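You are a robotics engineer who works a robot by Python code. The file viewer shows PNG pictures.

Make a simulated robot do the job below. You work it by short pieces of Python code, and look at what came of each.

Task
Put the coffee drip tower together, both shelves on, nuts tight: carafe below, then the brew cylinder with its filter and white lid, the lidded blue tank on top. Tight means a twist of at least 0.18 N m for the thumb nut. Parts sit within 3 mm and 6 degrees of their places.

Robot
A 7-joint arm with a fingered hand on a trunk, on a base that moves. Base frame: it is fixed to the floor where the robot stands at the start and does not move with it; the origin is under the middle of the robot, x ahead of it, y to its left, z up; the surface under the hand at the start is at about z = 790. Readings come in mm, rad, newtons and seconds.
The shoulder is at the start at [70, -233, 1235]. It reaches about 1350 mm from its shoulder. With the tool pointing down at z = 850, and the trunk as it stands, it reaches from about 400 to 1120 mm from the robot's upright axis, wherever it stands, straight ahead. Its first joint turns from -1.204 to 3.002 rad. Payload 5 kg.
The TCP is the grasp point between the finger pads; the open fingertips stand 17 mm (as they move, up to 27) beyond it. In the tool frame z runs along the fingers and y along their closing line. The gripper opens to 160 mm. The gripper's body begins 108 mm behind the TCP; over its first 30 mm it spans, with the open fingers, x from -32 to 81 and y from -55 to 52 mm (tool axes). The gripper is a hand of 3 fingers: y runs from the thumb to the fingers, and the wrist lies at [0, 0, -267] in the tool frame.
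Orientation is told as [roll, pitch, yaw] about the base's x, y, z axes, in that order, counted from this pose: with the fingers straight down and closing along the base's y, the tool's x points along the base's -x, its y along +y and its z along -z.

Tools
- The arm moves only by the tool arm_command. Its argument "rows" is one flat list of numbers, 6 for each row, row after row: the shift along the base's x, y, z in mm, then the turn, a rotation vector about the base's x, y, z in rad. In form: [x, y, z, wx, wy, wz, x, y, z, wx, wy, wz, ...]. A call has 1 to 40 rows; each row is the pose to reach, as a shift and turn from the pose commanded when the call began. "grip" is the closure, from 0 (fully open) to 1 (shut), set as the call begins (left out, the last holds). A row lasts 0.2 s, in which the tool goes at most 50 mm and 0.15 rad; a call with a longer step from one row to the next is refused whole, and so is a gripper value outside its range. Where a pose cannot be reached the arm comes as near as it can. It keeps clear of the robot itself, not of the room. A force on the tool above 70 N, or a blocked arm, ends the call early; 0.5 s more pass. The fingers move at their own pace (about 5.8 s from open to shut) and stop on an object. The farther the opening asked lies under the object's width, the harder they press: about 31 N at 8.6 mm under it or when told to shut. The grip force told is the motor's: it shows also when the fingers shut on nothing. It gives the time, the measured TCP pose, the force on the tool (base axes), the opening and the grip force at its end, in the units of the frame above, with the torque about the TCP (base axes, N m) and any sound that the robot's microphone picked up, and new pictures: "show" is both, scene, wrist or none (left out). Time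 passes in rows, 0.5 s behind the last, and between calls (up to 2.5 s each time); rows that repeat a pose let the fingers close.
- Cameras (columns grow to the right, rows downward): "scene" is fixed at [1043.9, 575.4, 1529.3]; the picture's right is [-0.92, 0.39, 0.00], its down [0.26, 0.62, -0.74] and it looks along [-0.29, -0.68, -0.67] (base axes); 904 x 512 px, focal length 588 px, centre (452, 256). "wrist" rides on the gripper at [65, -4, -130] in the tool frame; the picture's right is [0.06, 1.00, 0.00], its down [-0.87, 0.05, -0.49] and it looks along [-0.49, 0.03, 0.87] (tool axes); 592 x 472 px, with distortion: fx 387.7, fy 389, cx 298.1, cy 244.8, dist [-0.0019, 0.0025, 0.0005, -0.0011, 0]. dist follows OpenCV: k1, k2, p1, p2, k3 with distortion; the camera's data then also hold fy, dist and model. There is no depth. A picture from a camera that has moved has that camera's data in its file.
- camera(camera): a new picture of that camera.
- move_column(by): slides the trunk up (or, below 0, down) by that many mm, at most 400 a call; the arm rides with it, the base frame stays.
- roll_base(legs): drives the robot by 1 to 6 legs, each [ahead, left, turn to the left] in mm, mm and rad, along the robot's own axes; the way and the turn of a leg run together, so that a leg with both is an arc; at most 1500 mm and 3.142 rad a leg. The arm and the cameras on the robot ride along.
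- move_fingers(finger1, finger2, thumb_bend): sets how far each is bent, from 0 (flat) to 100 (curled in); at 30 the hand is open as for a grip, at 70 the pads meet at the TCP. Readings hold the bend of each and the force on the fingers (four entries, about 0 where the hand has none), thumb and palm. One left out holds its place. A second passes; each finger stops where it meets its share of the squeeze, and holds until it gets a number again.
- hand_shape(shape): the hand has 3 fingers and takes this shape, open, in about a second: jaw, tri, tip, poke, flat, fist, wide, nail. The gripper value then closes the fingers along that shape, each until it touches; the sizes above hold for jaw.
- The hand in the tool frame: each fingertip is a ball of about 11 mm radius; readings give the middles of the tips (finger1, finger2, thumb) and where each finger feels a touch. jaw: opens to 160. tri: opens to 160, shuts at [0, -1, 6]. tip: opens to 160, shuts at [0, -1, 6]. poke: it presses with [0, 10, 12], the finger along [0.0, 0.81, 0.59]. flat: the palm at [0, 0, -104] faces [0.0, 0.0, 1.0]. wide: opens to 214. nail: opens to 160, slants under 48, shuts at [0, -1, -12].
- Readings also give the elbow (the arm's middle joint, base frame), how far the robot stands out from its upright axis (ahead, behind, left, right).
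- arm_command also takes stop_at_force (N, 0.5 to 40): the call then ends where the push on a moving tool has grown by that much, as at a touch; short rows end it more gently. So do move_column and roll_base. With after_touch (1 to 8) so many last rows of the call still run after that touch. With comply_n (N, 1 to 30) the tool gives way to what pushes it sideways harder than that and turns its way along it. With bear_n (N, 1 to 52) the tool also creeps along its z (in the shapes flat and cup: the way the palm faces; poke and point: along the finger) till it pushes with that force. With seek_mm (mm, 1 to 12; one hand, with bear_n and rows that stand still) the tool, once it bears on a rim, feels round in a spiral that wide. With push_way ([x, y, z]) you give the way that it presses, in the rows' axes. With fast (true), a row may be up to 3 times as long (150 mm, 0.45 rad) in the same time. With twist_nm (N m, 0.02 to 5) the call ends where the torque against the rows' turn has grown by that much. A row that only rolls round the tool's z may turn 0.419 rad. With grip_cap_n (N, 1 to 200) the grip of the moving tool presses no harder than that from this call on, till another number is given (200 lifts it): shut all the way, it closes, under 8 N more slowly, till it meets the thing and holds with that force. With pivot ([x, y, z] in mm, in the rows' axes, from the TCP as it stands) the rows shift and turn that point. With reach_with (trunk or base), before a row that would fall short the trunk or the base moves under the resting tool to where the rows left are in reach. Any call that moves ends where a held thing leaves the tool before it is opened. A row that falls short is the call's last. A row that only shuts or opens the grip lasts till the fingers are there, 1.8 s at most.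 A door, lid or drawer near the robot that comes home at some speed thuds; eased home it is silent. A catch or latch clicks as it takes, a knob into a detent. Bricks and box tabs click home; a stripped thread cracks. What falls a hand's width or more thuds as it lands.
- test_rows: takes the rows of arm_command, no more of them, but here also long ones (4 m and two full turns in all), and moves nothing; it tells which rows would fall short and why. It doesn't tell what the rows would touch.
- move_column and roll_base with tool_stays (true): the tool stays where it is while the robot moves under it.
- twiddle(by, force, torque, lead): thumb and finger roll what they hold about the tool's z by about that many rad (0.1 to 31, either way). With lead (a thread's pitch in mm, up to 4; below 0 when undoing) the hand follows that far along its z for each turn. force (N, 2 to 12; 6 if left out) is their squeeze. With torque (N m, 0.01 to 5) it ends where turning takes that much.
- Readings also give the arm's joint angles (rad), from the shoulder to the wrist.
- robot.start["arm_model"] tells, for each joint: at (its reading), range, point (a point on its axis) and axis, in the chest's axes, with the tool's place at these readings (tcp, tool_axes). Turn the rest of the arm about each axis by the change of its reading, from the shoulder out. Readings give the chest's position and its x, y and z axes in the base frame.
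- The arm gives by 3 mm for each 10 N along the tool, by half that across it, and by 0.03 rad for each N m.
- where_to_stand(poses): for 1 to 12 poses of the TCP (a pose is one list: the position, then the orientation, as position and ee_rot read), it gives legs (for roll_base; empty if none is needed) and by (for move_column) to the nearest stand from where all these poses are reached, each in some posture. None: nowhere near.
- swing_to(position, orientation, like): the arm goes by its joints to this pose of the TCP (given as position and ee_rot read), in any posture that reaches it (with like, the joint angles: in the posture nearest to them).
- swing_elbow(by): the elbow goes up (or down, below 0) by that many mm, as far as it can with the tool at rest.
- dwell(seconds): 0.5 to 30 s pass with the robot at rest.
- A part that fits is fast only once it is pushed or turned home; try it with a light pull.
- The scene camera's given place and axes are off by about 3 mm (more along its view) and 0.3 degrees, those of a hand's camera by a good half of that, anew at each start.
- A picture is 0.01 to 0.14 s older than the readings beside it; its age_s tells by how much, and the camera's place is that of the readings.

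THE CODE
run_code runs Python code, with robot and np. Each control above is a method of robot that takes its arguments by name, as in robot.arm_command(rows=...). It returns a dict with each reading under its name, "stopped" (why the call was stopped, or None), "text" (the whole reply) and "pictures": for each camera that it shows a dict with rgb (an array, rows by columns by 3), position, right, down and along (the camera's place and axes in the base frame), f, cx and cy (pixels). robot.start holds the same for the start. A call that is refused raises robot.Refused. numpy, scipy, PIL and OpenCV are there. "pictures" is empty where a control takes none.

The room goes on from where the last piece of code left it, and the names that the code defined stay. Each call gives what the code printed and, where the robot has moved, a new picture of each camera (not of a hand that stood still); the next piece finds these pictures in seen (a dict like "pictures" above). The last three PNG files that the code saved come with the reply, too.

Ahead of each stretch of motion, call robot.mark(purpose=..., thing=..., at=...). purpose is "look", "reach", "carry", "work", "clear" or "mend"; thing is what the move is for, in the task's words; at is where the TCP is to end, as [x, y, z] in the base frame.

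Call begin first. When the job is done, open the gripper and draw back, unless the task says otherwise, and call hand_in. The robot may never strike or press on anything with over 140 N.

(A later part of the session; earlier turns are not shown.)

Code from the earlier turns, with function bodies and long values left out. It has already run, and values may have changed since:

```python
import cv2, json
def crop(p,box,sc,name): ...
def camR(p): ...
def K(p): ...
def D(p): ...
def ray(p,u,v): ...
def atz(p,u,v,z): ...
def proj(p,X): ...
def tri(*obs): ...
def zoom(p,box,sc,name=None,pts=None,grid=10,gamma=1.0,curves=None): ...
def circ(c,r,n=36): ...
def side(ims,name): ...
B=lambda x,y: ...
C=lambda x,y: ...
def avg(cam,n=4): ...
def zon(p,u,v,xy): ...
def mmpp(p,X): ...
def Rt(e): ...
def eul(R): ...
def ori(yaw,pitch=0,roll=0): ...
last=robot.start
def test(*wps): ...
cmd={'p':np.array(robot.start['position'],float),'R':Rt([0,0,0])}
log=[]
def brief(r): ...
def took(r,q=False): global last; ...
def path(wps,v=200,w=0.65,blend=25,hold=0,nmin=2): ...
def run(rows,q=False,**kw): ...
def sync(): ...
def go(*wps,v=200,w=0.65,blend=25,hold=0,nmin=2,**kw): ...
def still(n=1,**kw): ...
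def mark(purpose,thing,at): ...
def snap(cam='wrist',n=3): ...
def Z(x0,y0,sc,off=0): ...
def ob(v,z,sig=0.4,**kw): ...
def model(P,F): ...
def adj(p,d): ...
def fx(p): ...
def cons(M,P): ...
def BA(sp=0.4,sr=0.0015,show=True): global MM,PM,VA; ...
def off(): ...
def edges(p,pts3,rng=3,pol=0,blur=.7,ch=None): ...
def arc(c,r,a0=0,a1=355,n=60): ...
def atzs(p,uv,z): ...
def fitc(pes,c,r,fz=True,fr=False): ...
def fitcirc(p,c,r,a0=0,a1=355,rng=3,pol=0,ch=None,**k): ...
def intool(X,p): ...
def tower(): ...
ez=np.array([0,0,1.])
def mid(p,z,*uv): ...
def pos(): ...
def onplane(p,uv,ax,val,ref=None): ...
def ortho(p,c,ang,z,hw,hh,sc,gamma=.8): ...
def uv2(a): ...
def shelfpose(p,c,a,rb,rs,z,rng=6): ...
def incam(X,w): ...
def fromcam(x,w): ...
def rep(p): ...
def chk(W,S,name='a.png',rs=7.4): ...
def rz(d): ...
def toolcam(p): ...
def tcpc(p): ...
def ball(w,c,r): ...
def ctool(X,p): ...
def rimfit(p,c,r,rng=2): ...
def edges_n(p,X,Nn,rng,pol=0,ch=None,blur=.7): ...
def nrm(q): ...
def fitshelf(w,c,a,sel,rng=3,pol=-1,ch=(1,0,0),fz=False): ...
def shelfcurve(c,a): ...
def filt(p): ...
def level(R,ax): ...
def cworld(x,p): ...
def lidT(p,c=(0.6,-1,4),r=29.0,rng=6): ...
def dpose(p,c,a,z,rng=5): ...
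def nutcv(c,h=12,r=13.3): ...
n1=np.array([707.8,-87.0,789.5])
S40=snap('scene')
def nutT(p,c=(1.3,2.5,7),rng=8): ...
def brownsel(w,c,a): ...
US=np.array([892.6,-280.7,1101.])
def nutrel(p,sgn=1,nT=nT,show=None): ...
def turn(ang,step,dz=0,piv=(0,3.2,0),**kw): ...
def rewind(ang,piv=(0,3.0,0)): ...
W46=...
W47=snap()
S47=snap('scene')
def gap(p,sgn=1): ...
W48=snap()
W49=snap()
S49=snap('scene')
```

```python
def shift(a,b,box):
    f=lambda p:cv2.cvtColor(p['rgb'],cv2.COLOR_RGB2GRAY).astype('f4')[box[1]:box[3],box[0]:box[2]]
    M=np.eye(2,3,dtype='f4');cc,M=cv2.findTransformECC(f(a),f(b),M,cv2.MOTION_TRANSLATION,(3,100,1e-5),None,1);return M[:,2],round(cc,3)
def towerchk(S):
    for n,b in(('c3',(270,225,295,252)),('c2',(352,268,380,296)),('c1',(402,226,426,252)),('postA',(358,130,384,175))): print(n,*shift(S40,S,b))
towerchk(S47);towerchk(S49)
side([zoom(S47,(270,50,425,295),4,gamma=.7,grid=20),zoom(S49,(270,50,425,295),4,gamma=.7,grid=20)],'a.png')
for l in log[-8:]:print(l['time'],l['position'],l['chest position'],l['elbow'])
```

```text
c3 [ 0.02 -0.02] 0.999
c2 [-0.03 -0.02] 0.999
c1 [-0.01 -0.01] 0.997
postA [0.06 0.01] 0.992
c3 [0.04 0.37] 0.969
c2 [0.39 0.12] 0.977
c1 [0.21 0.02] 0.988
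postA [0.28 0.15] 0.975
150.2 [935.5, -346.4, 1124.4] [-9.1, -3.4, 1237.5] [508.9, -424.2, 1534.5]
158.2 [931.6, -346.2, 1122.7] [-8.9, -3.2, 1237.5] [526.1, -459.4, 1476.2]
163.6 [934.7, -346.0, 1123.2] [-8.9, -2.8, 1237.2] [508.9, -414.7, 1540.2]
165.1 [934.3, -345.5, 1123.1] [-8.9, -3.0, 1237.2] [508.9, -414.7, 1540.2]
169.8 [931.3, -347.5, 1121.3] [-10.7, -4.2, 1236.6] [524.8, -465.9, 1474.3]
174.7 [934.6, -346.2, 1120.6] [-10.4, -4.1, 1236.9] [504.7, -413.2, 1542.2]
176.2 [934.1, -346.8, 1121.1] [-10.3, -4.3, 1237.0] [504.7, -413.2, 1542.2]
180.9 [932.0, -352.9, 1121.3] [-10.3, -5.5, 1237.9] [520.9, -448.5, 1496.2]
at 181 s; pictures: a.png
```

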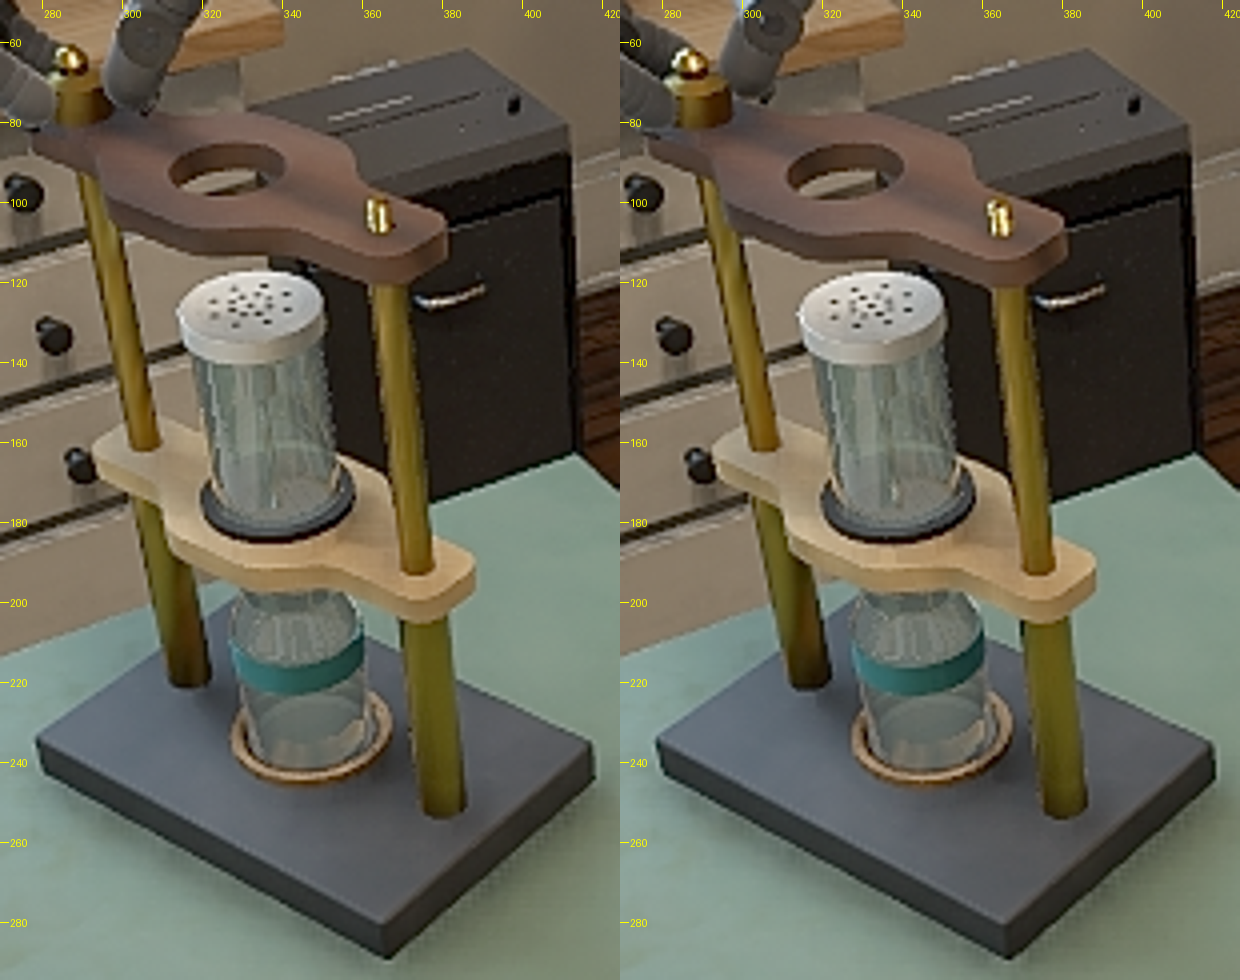

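```python
def rewind(ang,sh=(0,0,0),piv=(0,3.0,0),grip=0.78):
    n=int(np.ceil(ang/0.4));pv=[float(x) for x in cmd['R']@np.array(piv)];sh=np.array(sh,float)
    rows=np.array([list(sh*min(1,i/3))+[0]*3 for i in range(1,5)]+[list(sh)+[0,0,ang*i/n] for i in range(1,n+1)],float)
    r=took(robot.arm_command(rows=[round(float(x),5) for x in rows.ravel()],pivot=pv,grip=grip));sync();return r
rewind(3.9,(0.6,5.8,1.0))
W50=snap();S50=snap('scene');towerchk(S50)
US=np.array([892.3,-279.7,1101.]);nutrel(W50,show='a.png');gap(W50)
```

```text
time=184.4|position=[937.0, -342.7, 1121.9]|ee_rot=[-0.007, -0.002, 2.243]|ft_force=[-0.2, -0.5, 0.3]|wrist_tor=[-0.01, 0.0, 0.02]|grip_widt=36.2|finger_fo=0.1|finger fo=[0.1, 0.0, 0.1, 0.0, 0.0, 0.0]|fingertip=[[14.4, 29.0, 5.7], [-14.7, 28.5, 6.3], [0.2, -28.9, 4.6]]|joint ang=[2.239, 0.363, -2.571, 1.201, -1.119, 0.834, -1.532] STOP: None {"joints allow a turn about the tool's z of": [4.712, -1.396]}
c3 [0.09 1.07] 0.995
c2 [1.37 0.33] 0.948
c1 [ 0.53 -0.06] 0.99
postA [0.87 0.61] 0.971
shelf (array([ 893.23, -278.11, 1099.72]), np.float64(-57.314782513014116), np.float64(0.09870651141197292)) 503 stud-nut [ 2.03 -0.46 -1.29] stud in tool [2.07 2.51 7.  ]
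nut (array([1.74, 3.43, 7.  ]), np.float64(13.27), 0.23) stud in tool [ 2.13  2.61 20.79] rim over shelf [-0.63 -0.62 14.69]
at 184 s; pictures: scene, wrist, a.png
```

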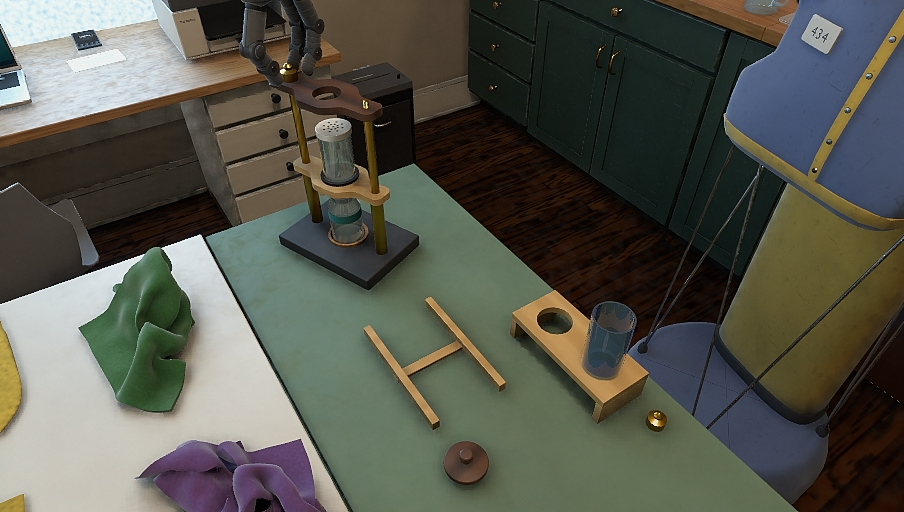

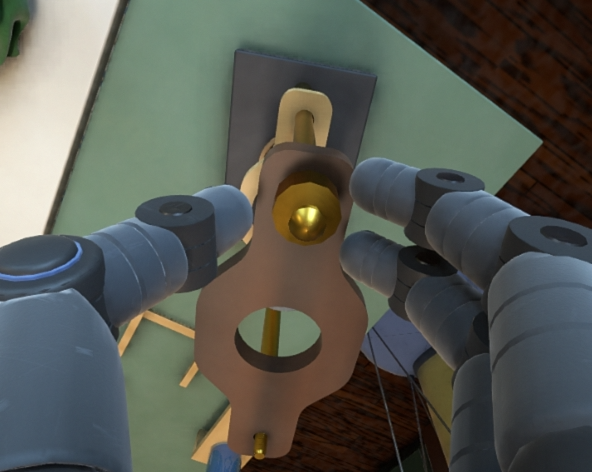

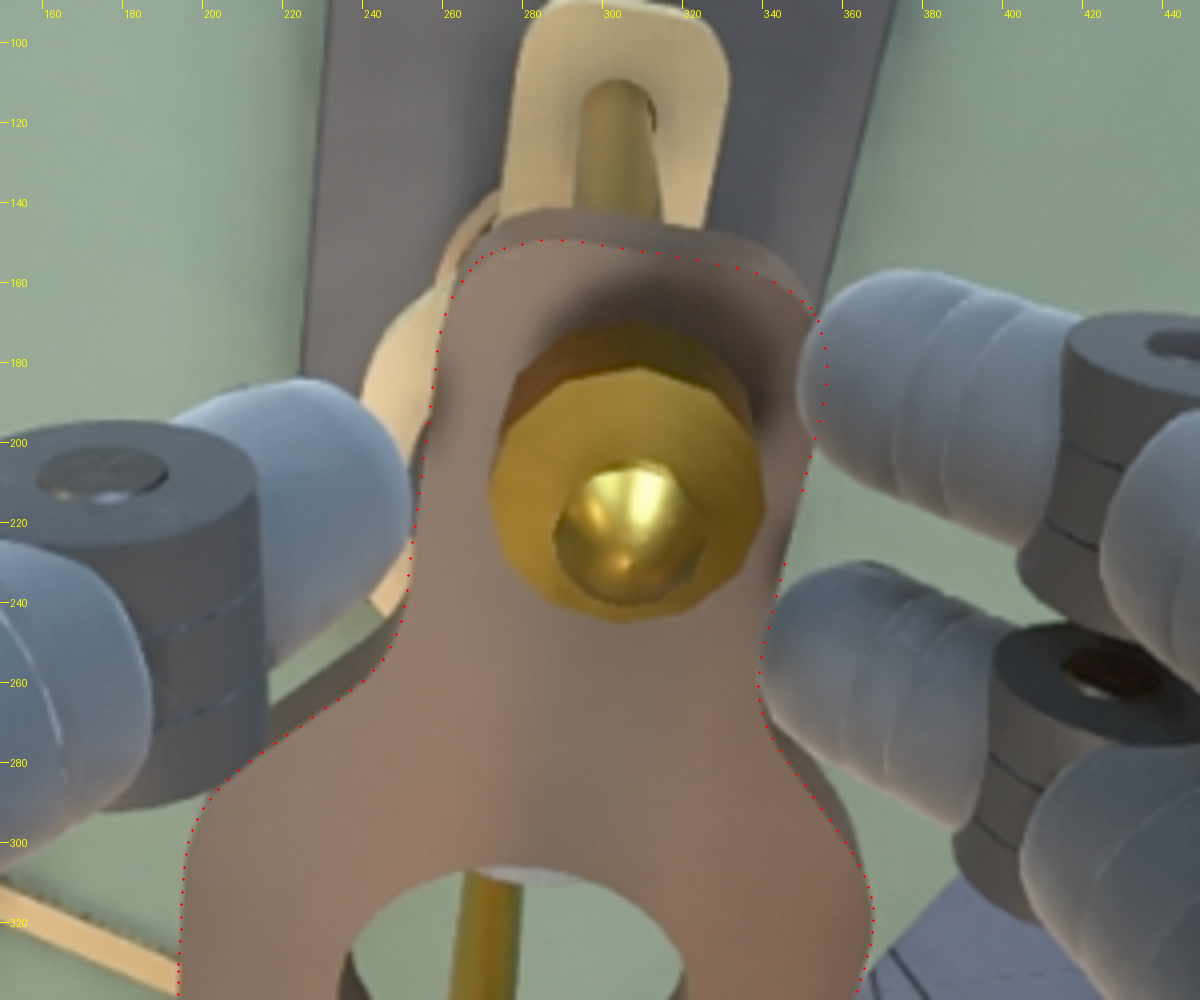

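```python
run([list(cmd['R']@[0.7,0,0.3])+[0,0,0]]*5,grip=1,grip_cap_n=12)
turn(3.0,0.13,piv=(0,2.8,0),twist_nm=0.2)
W51=snap();S51=snap('scene');towerchk(S51);nutrel(W51)
```

```text
time=186.5|position=[936.7, -343.0, 1121.5]|ee_rot=[-0.008, -0.002, 2.243]|ft_force=[0.0, -1.5, 0.2]|wrist_tor=[-0.04, -0.01, -0.03]|grip_widt=16.4|finger_fo=8.3|finger fo=[4.7, 2.8, 0.0, 0.0, 6.5, 0.0]|fingertip=[[15.2, 20.4, 6.6], [-15.0, 17.4, 6.2], [0.1, -18.8, 4.6]]|joint ang=[2.231, 0.372, -2.543, 1.194, -1.152, 0.817, -1.552] STOP: None {'mean force': [-0.82, -0.74, -0.02], 'touch': [[9.7, 13.4, 6.8], [-8.7, 12.0, 5.7], [0.7, -10.7, 4.0]], "joints allow a turn about the tool's z of": [4.712, -1.396]}
time=191.7|position=[934.2, -350.2, 1120.5]|ee_rot=[-0.001, -0.003, -0.765]|ft_force=[1.5, -2.7, 0.1]|wrist_tor=[0.02, -0.04, 0.02]|grip_widt=15.9|finger_fo=11.7|finger fo=[7.8, 5.7, 0.0, 0.1, 10.6, 0.1]|fingertip=[[14.2, 19.9, 5.6], [-15.4, 16.5, 6.4], [0.4, -19.8, 3.5]]|joint ang=[2.155, 0.431, -2.347, 1.141, -1.36, 0.679, 1.333] STOP: None {'touch': [[9.8, 12.9, 7.8], [-8.6, 12.6, 6.3], [1.0, -9.9, 4.3]], "joints allow a turn about the tool's z of": [1.571, -4.363]}
turned 2.885
c3 [0.12 1.04] 0.995
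c2 [1.38 0.38] 0.944
c1 [ 0.54 -0.02] 0.99
postA [0.9  0.62] 0.969
shelf (array([ 891.72, -278.47, 1101.16]), np.float64(-57.49452176939106), np.float64(0.08985651394427496)) 175 stud-nut [-1.14  1.09 -0.73] stud in tool [2.03 3.86 6.99]
at 192 s; pictures: scene, wrist
```

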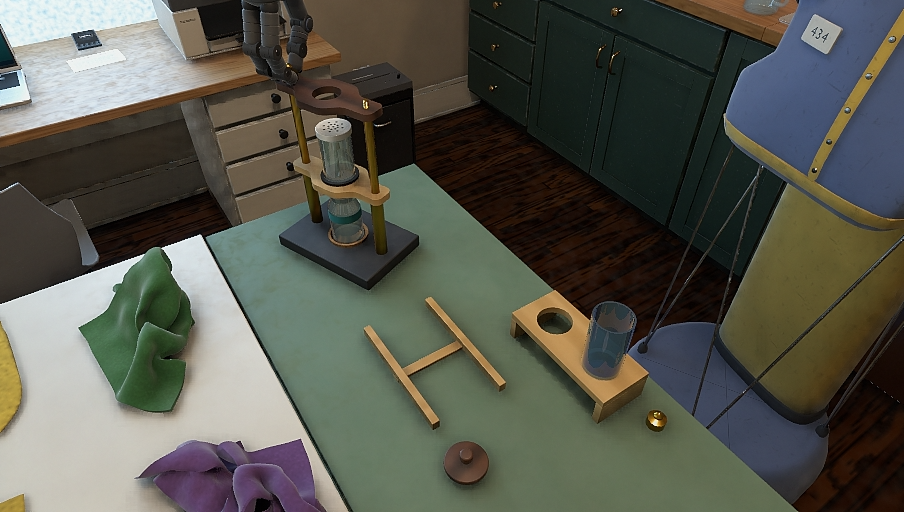

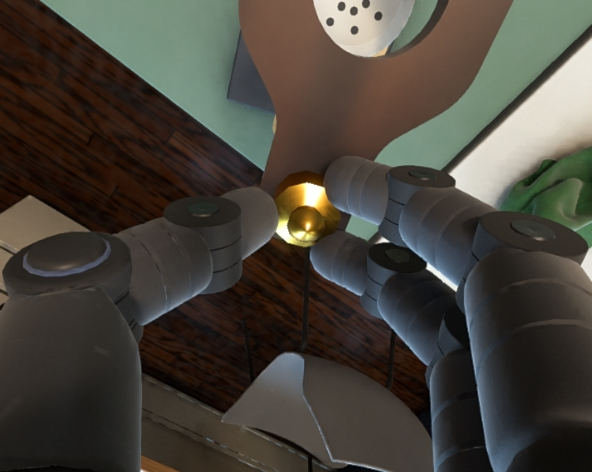

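```python
PM['yaw']=-57.4;US=np.array([892.4,-278.4,1100.8])
def regrip(W,cap=12):
    a=nutT(W)[0];d=np.clip(a[:2]-[0.9,3.3],-2.5,2.5)*0.7;print('nut',a,'trim',d)
    run([list(cmd['R']@[d[0],d[1],0])+[0,0,0]]*6,grip=1,grip_cap_n=cap,q=True)
rewind(3.4,(-0.4,0.5,0));W52=snap();gap(W52)
regrip(W52)
turn(3.5,0.14,piv=(0,2.6,0),twist_nm=0.2)
W53=snap();S53=snap('scene');towerchk(S53);nutrel(W53)
```

```text
time=195.8|position=[937.8, -341.9, 1121.4]|ee_rot=[-0.009, -0.005, 2.642]|ft_force=[0.2, 0.0, -0.1]|wrist_tor=[0.02, -0.04, 0.02]|grip_widt=34.8|finger_fo=0.0|finger fo=[0.0, 0.1, 0.1, 0.0, 0.0, 0.0]|fingertip=[[15.1, 27.9, 6.8], [-14.5, 28.2, 6.5], [-0.2, -29.6, 5.4]]|joint ang=[2.239, 0.36, -2.574, 1.197, -1.117, 0.84, -1.93] STOP: None {"joints allow a turn about the tool's z of": [5.061, -1.047]}
nut (array([0.66, 4.88, 7.  ]), np.float64(13.15), 0.23) stud in tool [ 0.64  4.01 21.67] rim over shelf [-0.36 -0.92 14.77]
nut [0.66 4.88 7.  ] trim [-0.17  1.11]
time=200.7|position=[938.1, -348.0, 1120.9]|ee_rot=[-0.008, -0.008, 0.79]|ft_force=[1.2, -2.1, 0.3]|wrist_tor=[0.0, -0.01, 0.16]|grip_widt=15.6|finger_fo=12.0|finger fo=[9.2, 4.7, 0.0, 0.0, 12.5, 0.0]|fingertip=[[15.2, 16.4, 6.2], [-15.3, 18.4, 6.3], [0.1, -19.4, 5.4]]|joint ang=[2.155, 0.435, -2.342, 1.143, -1.351, 0.675, -0.213] STOP: stopped in row 14: the torque grew by the amount asked; the commanded pose is now the measured one {'touch': [[9.5, 10.5, 6.1], [-10.2, 10.9, 6.3], [0.2, -10.9, 4.8]], "joints allow a turn about the tool's z of": [3.142, -2.793], 'stopped in row 14': 'the torque grew by the amount asked; the commanded pose is now the measured one'}
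turned 1.738
c3 [0.1  1.05] 0.994
c2 [1.41 0.36] 0.944
c1 [ 0.5  -0.02] 0.989
postA [0.89 0.61] 0.969
shelf (array([ 892.73, -277.56, 1100.89]), np.float64(-57.88971701275598), np.float64(0.08296611983028983)) 145 stud-nut [ 1.24 -0.25 -1.02] stud in tool [-0.29  2.78  7.01]
at 201 s; pictures: scene, wrist
```

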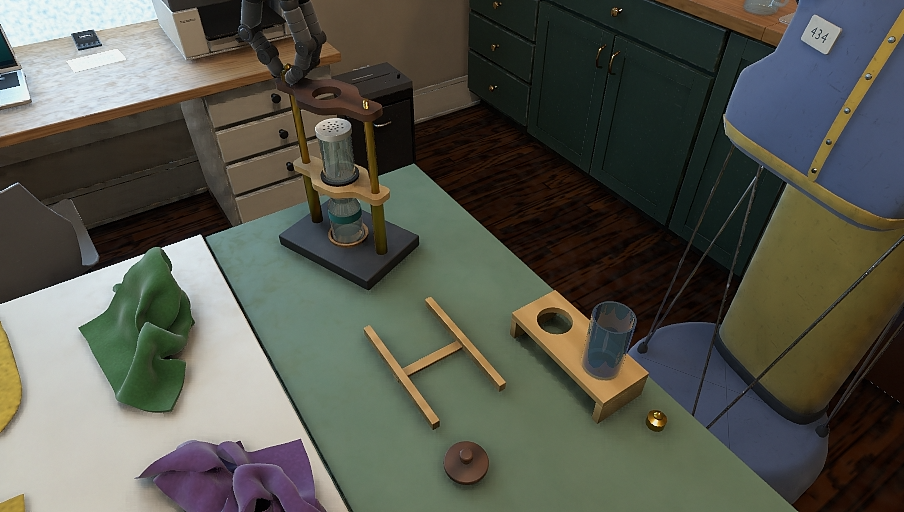

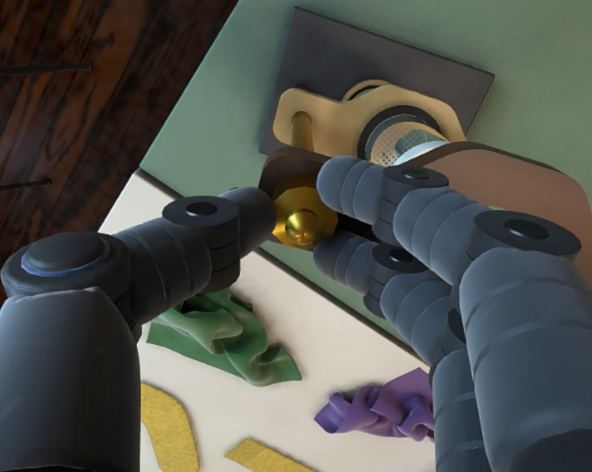

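```python
turn(0.6,0.035,piv=(0,2.6,0),twist_nm=0.15,grip=1,grip_cap_n=20)
W54=snap();S54=snap('scene');towerchk(S54);nutrel(W54)
side([zoom(W53,(250,150,365,260),5,gamma=.6,grid=20),zoom(W54,(250,150,365,260),5,gamma=.6,grid=20)],'a.png')
```

```text
time=202.7|position=[938.3, -348.4, 1121.0]|ee_rot=[-0.01, -0.008, 0.665]|ft_force=[0.2, -2.5, -0.5]|wrist_tor=[-0.01, 0.04, 0.25]|grip_widt=14.8|finger_fo=20.7|finger fo=[17.2, 8.6, 0.1, 0.1, 20.4, 0.1]|fingertip=[[15.3, 15.9, 6.6], [-15.1, 16.9, 6.4], [-0.1, -19.2, 5.6]]|joint ang=[2.147, 0.442, -2.316, 1.14, -1.37, 0.653, -0.096] STOP: stopped in row 5: the torque grew by the amount asked; the commanded pose is now the measured one {'touch': [[9.8, 9.8, 6.7], [-9.3, 11.8, 5.6], [1.2, -10.9, 4.5]], "joints allow a turn about the tool's z of": [2.967, -2.967], 'stopped in row 5': 'the torque grew by the amount asked; the commanded pose is now the measured one'}
turned 0.11699999999999999
c3 [0.1  1.03] 0.994
c2 [1.39 0.38] 0.943
c1 [ 0.52 -0.02] 0.99
postA [0.89 0.59] 0.968
shelf (array([ 892.16, -277.37, 1102.54]), np.float64(-59.50399137539248), np.float64(0.22508634990232584)) 138 stud-nut [-1.31 -1.76  0.24] stud in tool [2.49 3.23 6.98]
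at 203 s; pictures: scene, wrist, a.png
```

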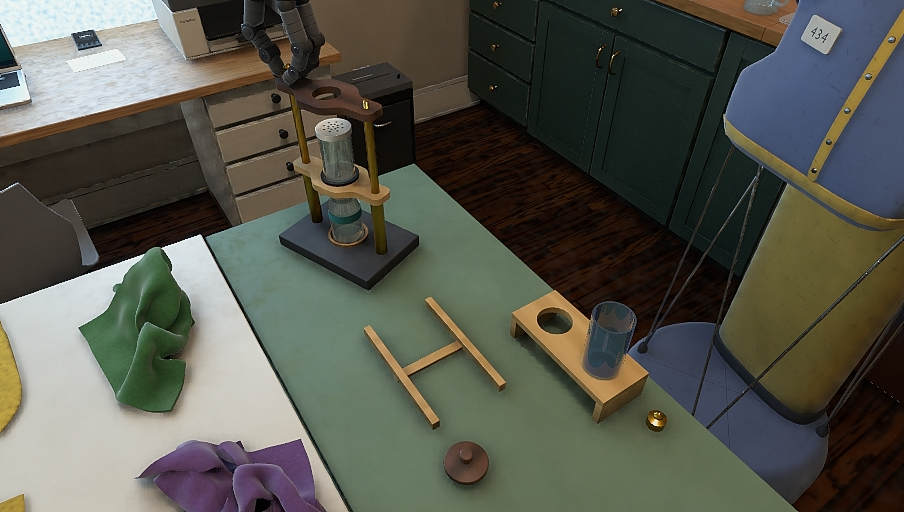

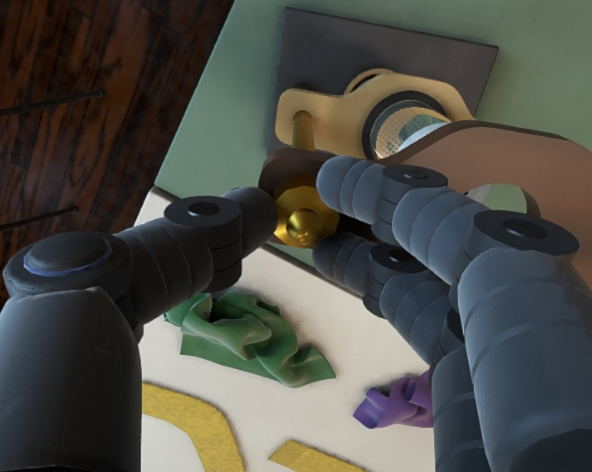

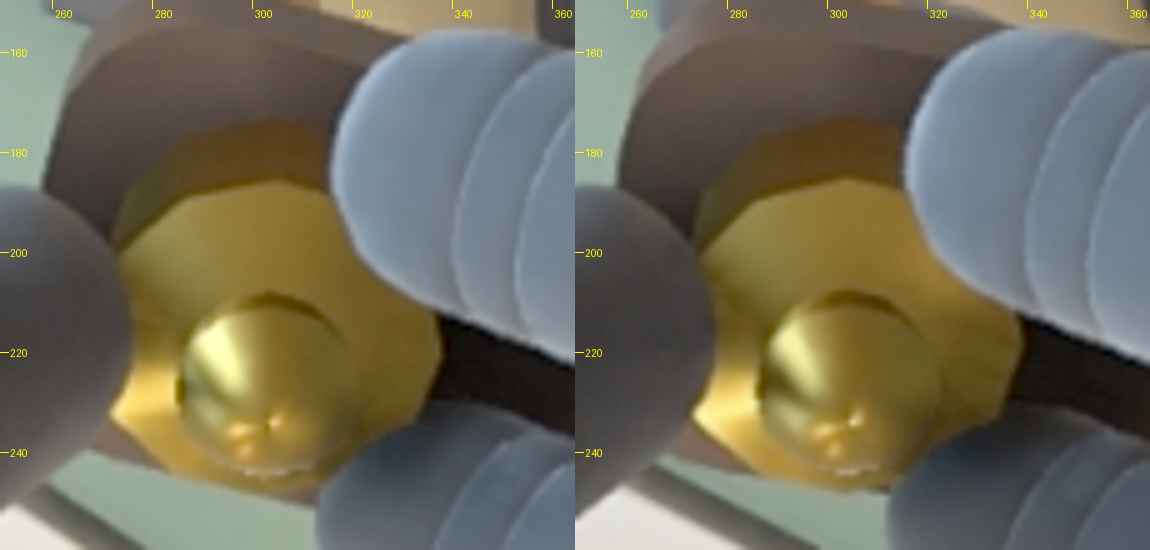

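```python
sv=VA['S0'];n2=atz(sv,656.3,418,802.5);print('n2',n2,'n1 check',atz(sv,480.3,278.6,802.5),n1)
ka,kb=atz(sv,602.5,403,841.1),atz(sv,648.3,372.5,841.1);print(ka,kb)
z=Z(505,260,7);tk=fitc([(sv,[z(740,286),z(608,385),z(921,420),z(790,518),z(655,478),z(870,333)])],(638,176,940),29);print(tk,fitc([(sv,[z(538,718),z(700,842),z(580,797),z(790,810)])],(638,176,841.1),29))
e=(ka-kb)/np.linalg.norm(ka-kb);print('nut to rack end',np.cross(e,n2-kb)[2])
pts={'cam':[(85,8),(85,-16),(55,-16),(55,8)],'thumb':[(15,-75),(-15,-75),(22,-60)],'body':[(35,-40),(35,40),(-35,-57)],'low':[(15,-55),(30,15),(30,55)]}
for yaw in(60,72,80):
    R=ori(yaw);print(yaw,{k:round(min(np.linalg.norm((n2+R@[x,y-3,0]-tk[0])[:2])-29 for x,y in v),0) for k,v in pts.items()},min(np.cross(e,n2+R@[x,y-3,0]-kb)[2] for x,y in pts['low']))
```

```text
n2 [599.   265.08 802.5 ] n1 check [708.41 -84.83 802.5 ] [707.8 -87.  789.5]
[675.4  233.85 841.1 ] [586.74 216.5  841.1 ]
(array([638.74, 174.84, 940.  ]), np.float64(29.43), 0.09) (array([640.21, 177.12, 841.1 ]), np.float64(27.96), 0.05)
nut to rack end 45.32844014210266
60 {'cam': np.float64(32.0), 'thumb': np.float64(11.0), 'body': np.float64(14.0), 'low': np.float64(19.0)} -4.086778233064851
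72 {'cam': np.float64(19.0), 'thumb': np.float64(23.0), 'body': np.float64(16.0), 'low': np.float64(30.0)} 4.034906875005724
80 {'cam': np.float64(7.0), 'thumb': np.float64(32.0), 'body': np.float64(19.0), 'low': np.float64(38.0)} 10.477340802546111
at 203 s; pictures: none, as the robot has not moved
```

```python
mark('clear','thumb nut',pos()+55*ez)
still(3,grip=0.77,q=True)
cmd['p']=(pos()+tcpc(W54))/2
n2=np.array([599.,263.5,802.5]);Rc=ori(82);g=n2-Rc@[0.9,3.3,0]
mark('reach','thumb nut',g+7*ez)
wps=[(cmd['p']+65*ez,cmd['R']),((800,-120,1180),ori(55)),(g+[10,-5,230],ori(80)),(g+[0,2,45],Rc)]
t=test(*wps);print(t)
go(*wps,v=200,blend=16,hold=2)
W55=snap();S55=snap('scene');print(tcpc(W55));towerchk(S55)
side([zoom(fx(W55),(240,110,360,240),5,gamma=.8,curves=nutcv(n2-13*ez,13)),zoom(fx(S55),(270,50,390,130),6.5,gamma=.7)],'a.png')
```

```text
every row is in reach
fingertips at the last pose, as now bent (base frame): [[572.0, 256.0, 841.0], [577.0, 285.0, 841.0], [632.0, 262.0, 842.0]]
time=210.4|position=[601.2, 267.1, 846.4]|ee_rot=[0.004, 0.0, 1.418]|ft_force=[0.2, -0.3, -0.6]|wrist_tor=[-0.04, 0.0, 0.01]|grip_widt=36.6|finger_fo=0.1|finger fo=[0.1, 0.0, 0.1, 0.1, 0.0, 0.0]|fingertip=[[15.8, 29.2, 5.8], [-14.4, 27.0, 5.6], [-0.8, -29.7, 5.3]]|joint ang=[1.92, -0.161, -2.049, 1.698, -0.995, 0.29, 0.44] STOP: None {'mean force': [0.03, 0.15, -0.37], "joints allow a turn about the tool's z of": [2.618, -2.269]}
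[600.32 267.6  847.59]
c3 [0.12 1.05] 0.995
c2 [1.4  0.36] 0.946
c1 [ 0.52 -0.04] 0.99
postA [0.86 0.61] 0.971
at 210 s; pictures: scene, wrist, a.png
```

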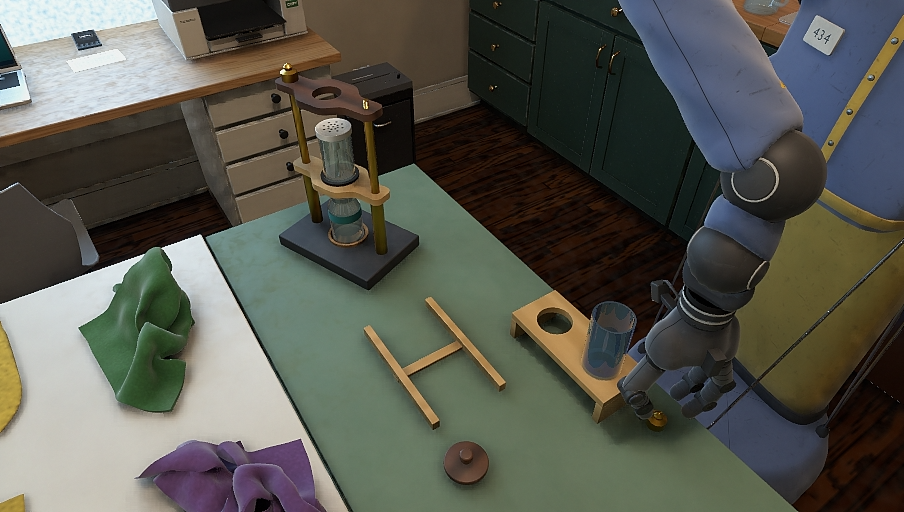

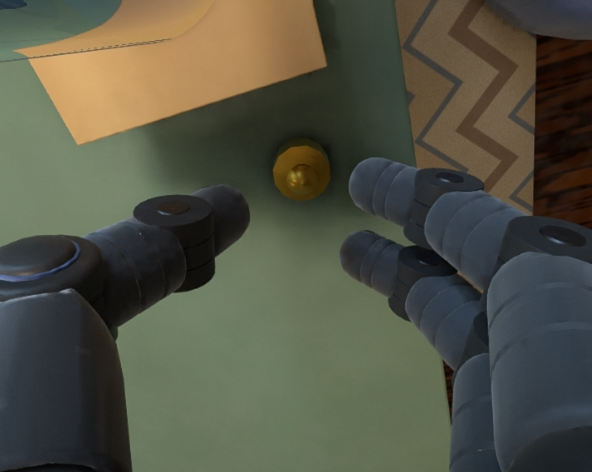

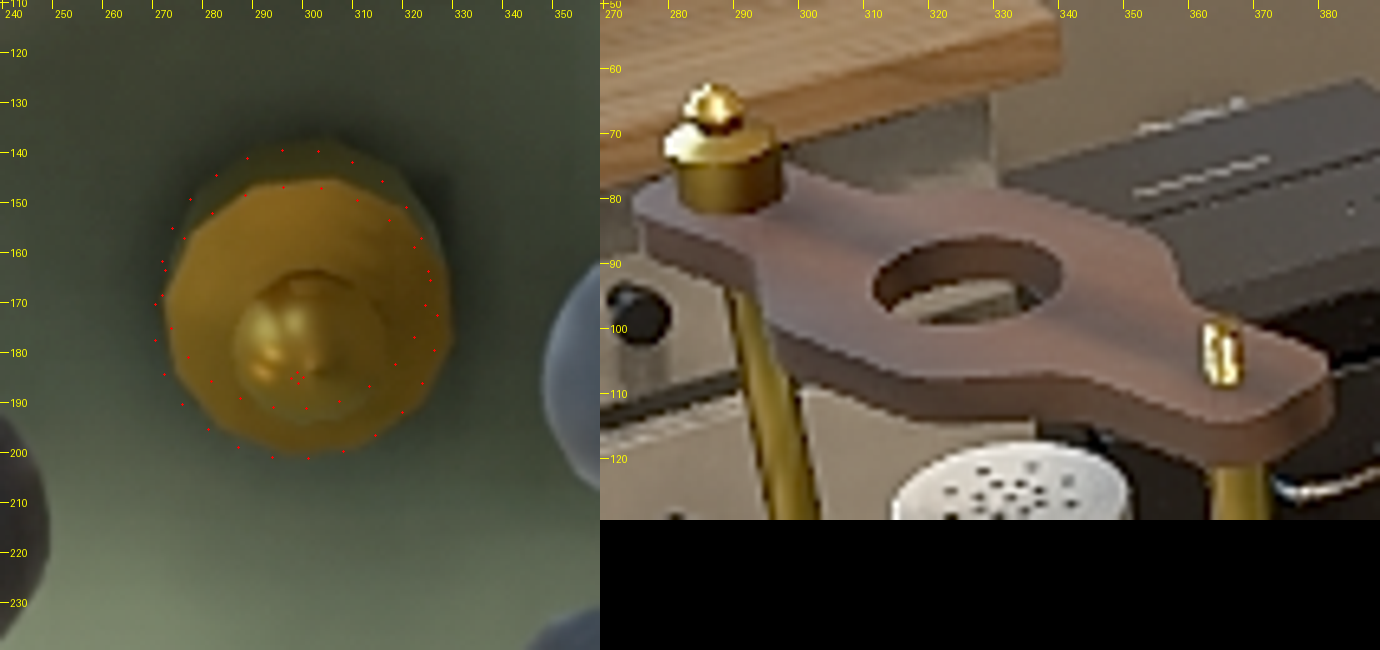

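```python
n2=atz(fx(W55),301.3,173.2,802.5);d=(n2-cworld([0.9,3.2,7],W55))*[1,1,0];print(n2,d)
p=cmd['p']+0.8*d
go((p-12*ez,None),(p-42*ez,None),v=18,blend=2,stop_at_force=2.5)
W56=snap();print(tcpc(W56));a=nutT(W56);print(a)
zoom(toolcam(W56),(230,140,380,280),4,'a.png',gamma=.7,curves=[circ(*a[:2])],grid=20)
```

```text
[597.73 262.7  802.5 ] [ 0.74 -4.52 -0.  ]
time=213.8|position=[603.8, 262.9, 808.5]|ee_rot=[0.004, 0.0, 1.418]|ft_force=[0.2, 0.2, 0.7]|wrist_tor=[0.0, -0.05, 0.0]|grip_widt=36.3|finger_fo=0.2|finger fo=[0.1, 0.0, 0.0, 0.0, 0.9, 0.0]|fingertip=[[15.8, 29.2, 5.8], [-14.4, 27.0, 5.6], [-0.8, -29.7, 5.3]]|joint ang=[1.871, -0.168, -2.082, 1.682, -0.981, 0.246, 0.426] STOP: stopped in row 14: the force on the tool changed by as much as was asked; the commanded pose now lies on the row's line, as far along as the tool got {'touch': [None, None, [0.0, -33.0, 19.0]], "joints allow a turn about the tool's z of": [2.618, -2.269], 'stopped in row 14': "the force on the tool changed by as much as was asked; the commanded pose now lies on the row's line, as far along as the tool got"}
[603.09 262.53 808.15]
(array([0.64, 5.61, 7.  ]), np.float64(13.41), 0.23)
at 214 s; pictures: scene, wrist, a.png
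```

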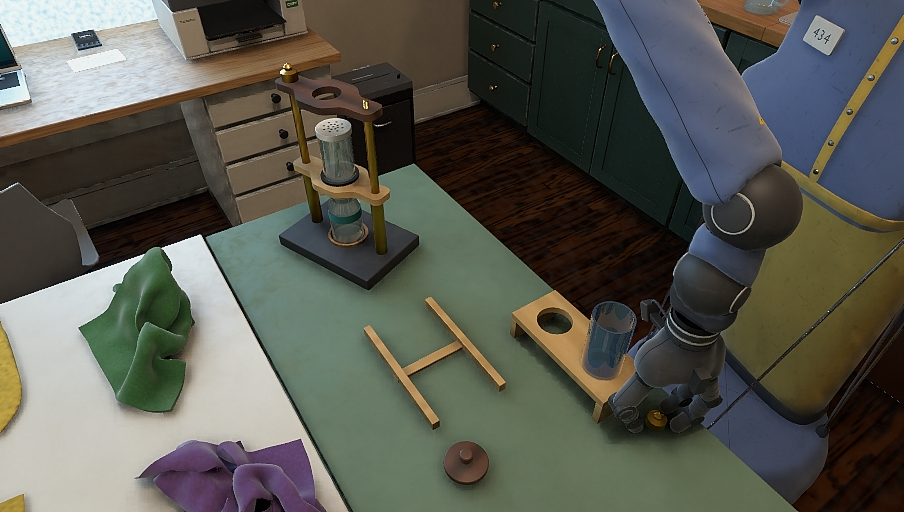

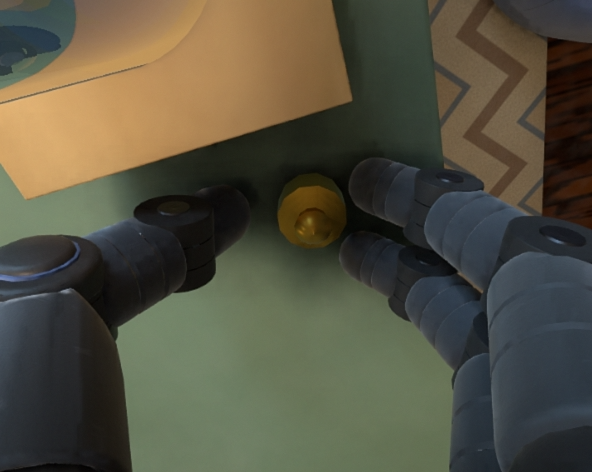

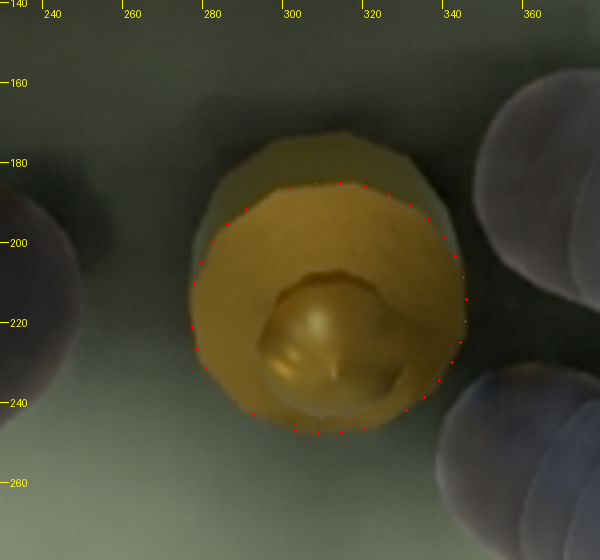

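```python
regrip(W56,cap=9);brief(last);W57=snap()
Tu,Tn=uv2(PM['yaw']);pA=US-80*Tu+0.5*Tn
if min(last['finger forces'][0],last['finger forces'][1])>1:
    mark('carry','thumb nut',pA+23*ez)
    go((cmd['p']+[0,5,70],None),v=100,grip_cap_n=11)
    W58=snap()
    side([zoom(W57,(250,160,360,260),5,gamma=.6,grid=20),zoom(W58,(250,160,360,260),5,gamma=.6,grid=20)],'a.png')
```

```text
nut [0.64 5.61 7.  ] trim [-0.18  1.62]
time=215.5|position=[602.5, 263.4, 808.8]|ee_rot=[0.002, -0.001, 1.423]|ft_force=[0.2, 0.0, 0.7]|wrist_tor=[0.0, 0.04, -0.04]|grip_widt=17.5|finger_fo=8.6|finger fo=[3.7, 2.6, 0.0, 0.0, 6.2, 0.0]|fingertip=[[14.7, 19.4, 5.7], [-14.9, 17.3, 6.1], [0.2, -21.8, 4.3]]|joint ang=[1.871, -0.168, -2.08, 1.684, -0.979, 0.243, 0.424] STOP: None {'mean force': [-0.58, -0.09, 1.15], 'touch': [[10.9, 11.2, 5.3], [-8.6, 10.3, 5.5], [-1.4, -11.6, 4.8]], "joints allow a turn about the tool's z of": [2.618, -2.094]}
time=217.3|position=[603.7, 268.2, 877.8]|ee_rot=[0.0, -0.001, 1.423]|ft_force=[-0.5, 0.0, -0.5]|wrist_tor=[0.0, -0.01, -0.02]|grip_widt=16.1|finger_fo=11.1|finger fo=[5.3, 4.0, 0.1, 0.0, 9.3, 0.0]|fingertip=[[14.7, 19.4, 5.7], [-14.9, 17.3, 6.1], [0.2, -20.1, 5.1]]|joint ang=[1.955, -0.148, -2.019, 1.703, -1.018, 0.319, 0.433] STOP: None {'touch': [[11.0, 12.0, 5.6], [-9.3, 10.0, 6.3], [-0.5, -10.9, 5.5]], "joints allow a turn about the tool's z of": [2.618, -2.443]}
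at 217 s; pictures: scene, wrist, a.png
```

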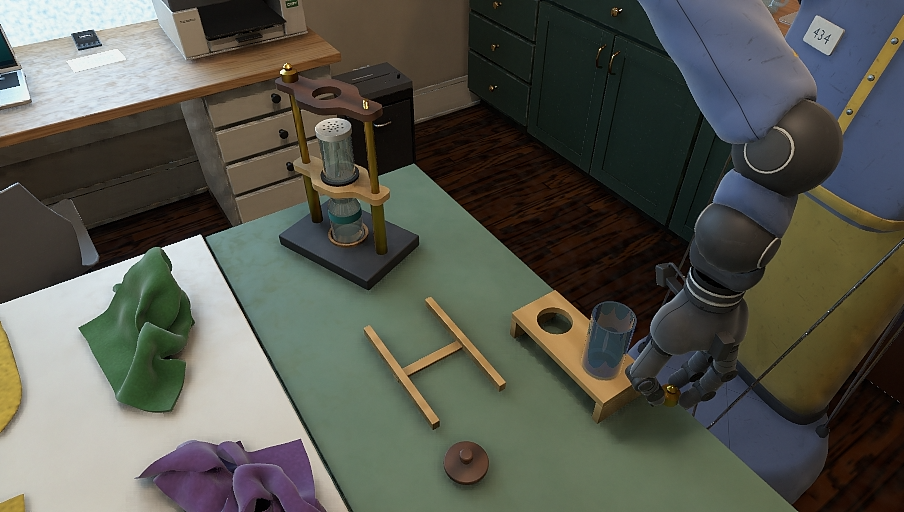

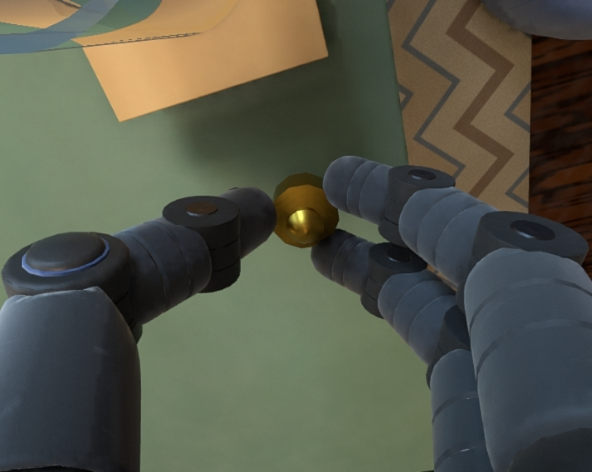

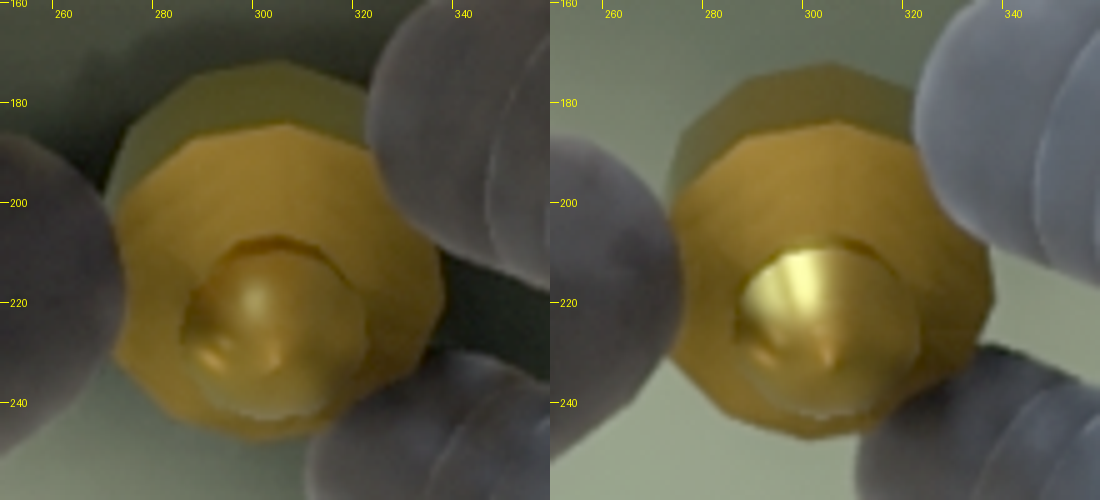

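```python
nT=np.array([0.75,2.9,7.]);Rg=ori(182);pg=(pA-Rg@nT)*[1,1,0]
wps=[(cmd['p']+[0,0,125],ori(86)),((730,40,1160),ori(135)),(pg+1175*ez,Rg),(pg+1142*ez,Rg)]
t=test(*wps);print(t)
if t.startswith('every'):
    go(*wps,v=170,w=.6,blend=15,hold=2)
    W59=snap();S59=snap('scene');print(tcpc(W59));d=nutrel(W59,-1,nT,show='a.png')
    zoom(S59,(335,55,395,125),8,'b.png',gamma=.7)
```

```text
every row is in reach
fingertips at the last pose, as now bent (base frame): [[863.0, -227.0, 1136.0], [833.0, -226.0, 1136.0], [847.0, -188.0, 1137.0]]
time=222.8|position=[849.1, -206.5, 1141.5]|ee_rot=[-0.001, -0.002, -3.103]|ft_force=[-0.5, -0.8, -0.2]|wrist_tor=[-0.03, 0.0, 0.01]|grip_widt=16.1|finger_fo=10.9|finger fo=[5.6, 4.1, 0.0, 0.1, 9.7, 0.1]|fingertip=[[14.7, 19.4, 5.7], [-14.9, 17.3, 6.1], [0.2, -20.1, 5.1]]|joint ang=[2.293, 0.396, -2.323, 1.492, -1.21, 0.691, -2.213] STOP: None {'mean force': [0.22, 0.12, -1.12], 'touch': [[10.7, 11.3, 6.2], [-8.7, 10.4, 5.8], [-1.0, -10.6, 4.7]], "joints allow a turn about the tool's z of": [5.236, -0.873]}
[ 848.31 -207.31 1141.52]
shelf (array([ 893.31, -278.79, 1100.77]), np.float64(-57.55842255263243), np.float64(0.11768888785030643)) 199 stud-nut [  1.51  -0.96 -21.24] stud in tool [2.23 3.88 7.  ]
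at 223 s; pictures: scene, wrist, a.png, b.png
```

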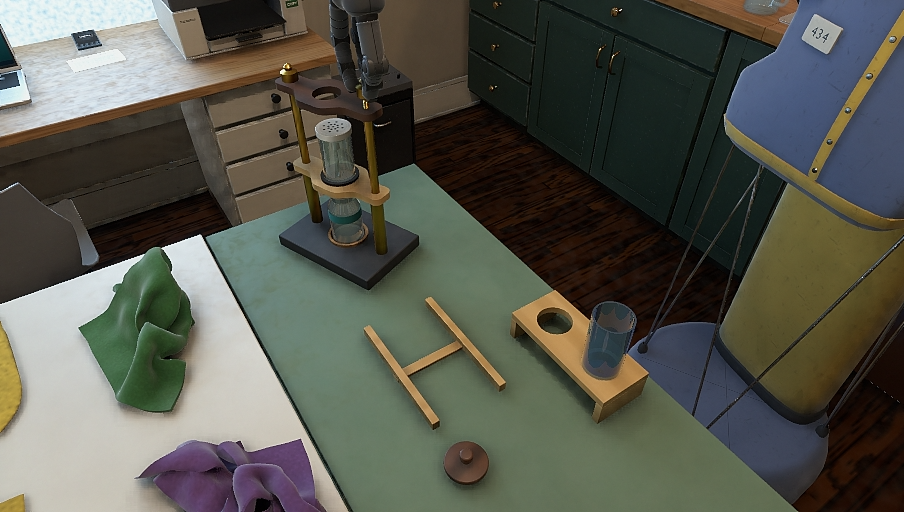

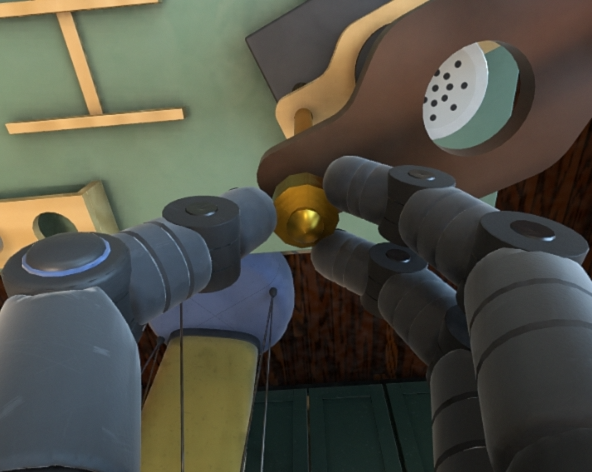

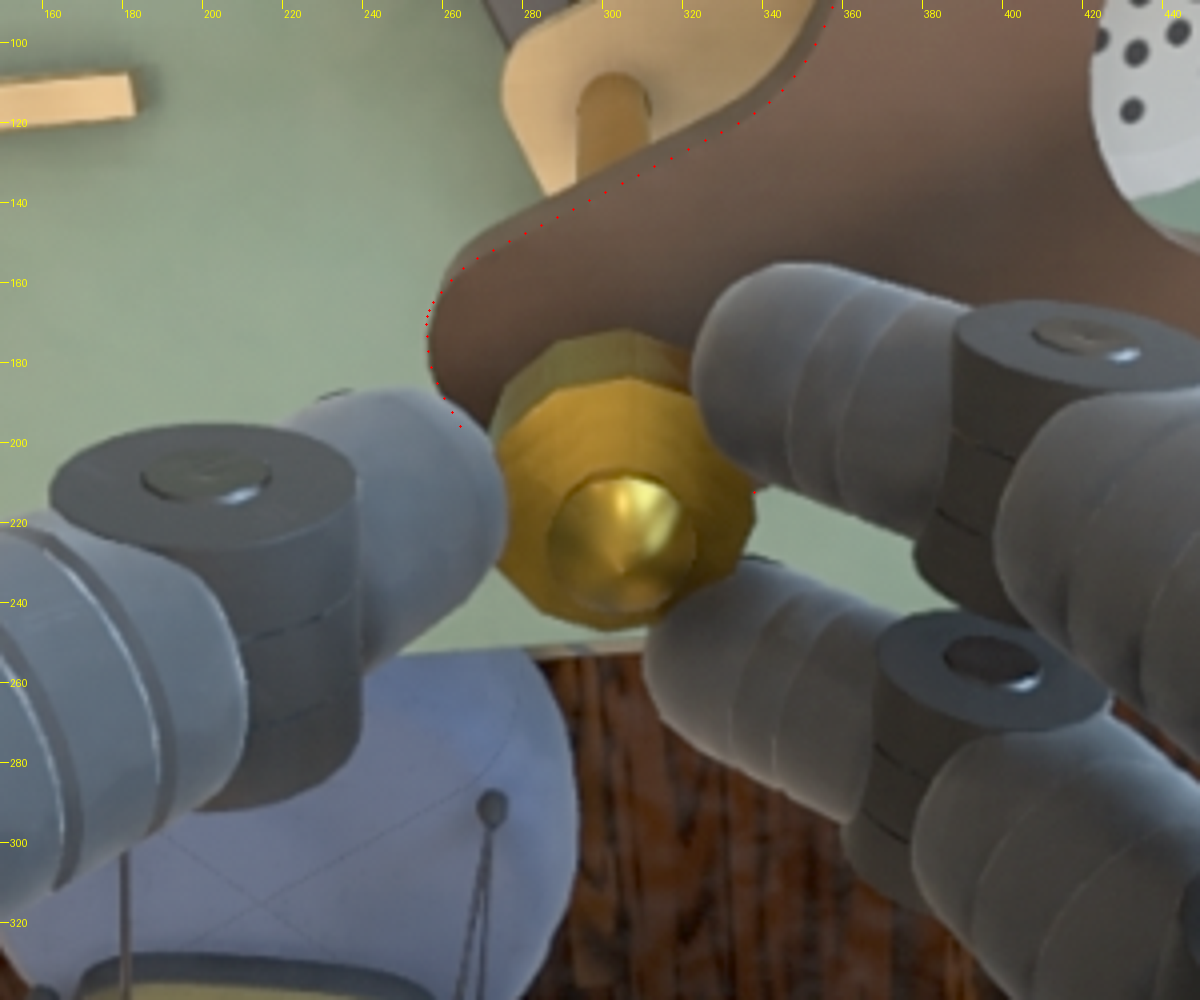

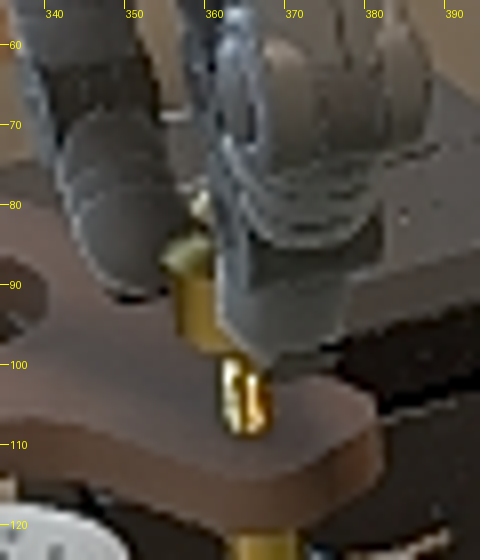

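```python
p=cmd['p']+[1.1,-1.2,0]
go((p-2*ez,None),(p-22*ez,None),v=9,blend=.7,stop_at_force=3)
W60=snap();print(tcpc(W60));d=nutrel(W60,-1,nT)
side([zoom(W59,(250,160,360,260),4,gamma=.6,grid=20),zoom(W60,(250,160,360,260),4,gamma=.6,grid=20)],'a.png')
```

```text
time=225.2|position=[850.4, -208.7, 1132.7]|ee_rot=[-0.001, -0.002, -3.105]|ft_force=[-0.9, 0.6, 0.1]|wrist_tor=[0.01, 0.05, 0.0]|grip_widt=16.8|finger_fo=10.7|finger fo=[6.3, 4.4, 0.0, 0.0, 10.3, 0.1]|fingertip=[[15.0, 18.2, 6.6], [-15.0, 16.1, 4.9], [0.2, -20.1, 5.1]]|joint ang=[2.281, 0.4, -2.323, 1.494, -1.203, 0.681, -2.211] STOP: stopped in row 10: the force on the tool changed by as much as was asked; the commanded pose now lies on the row's line, as far along as the tool got {'touch': [[11.1, 10.4, 5.6], [-9.1, 9.7, 6.0], [-0.9, -10.7, 5.0]], "joints allow a turn about the tool's z of": [5.236, -0.873], 'stopped in row 10': "the force on the tool changed by as much as was asked; the commanded pose now lies on the row's line, as far along as the tool got"}
[ 850.17 -209.83 1131.69]
shelf (array([ 893.12, -279.35, 1100.7 ]), np.float64(-57.681317045831356), np.float64(0.06045300661285882)) 183 stud-nut [ -0.38   1.1  -11.48] stud in tool [0.41 1.76 7.  ]
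at 225 s; pictures: scene, wrist, a.png
```

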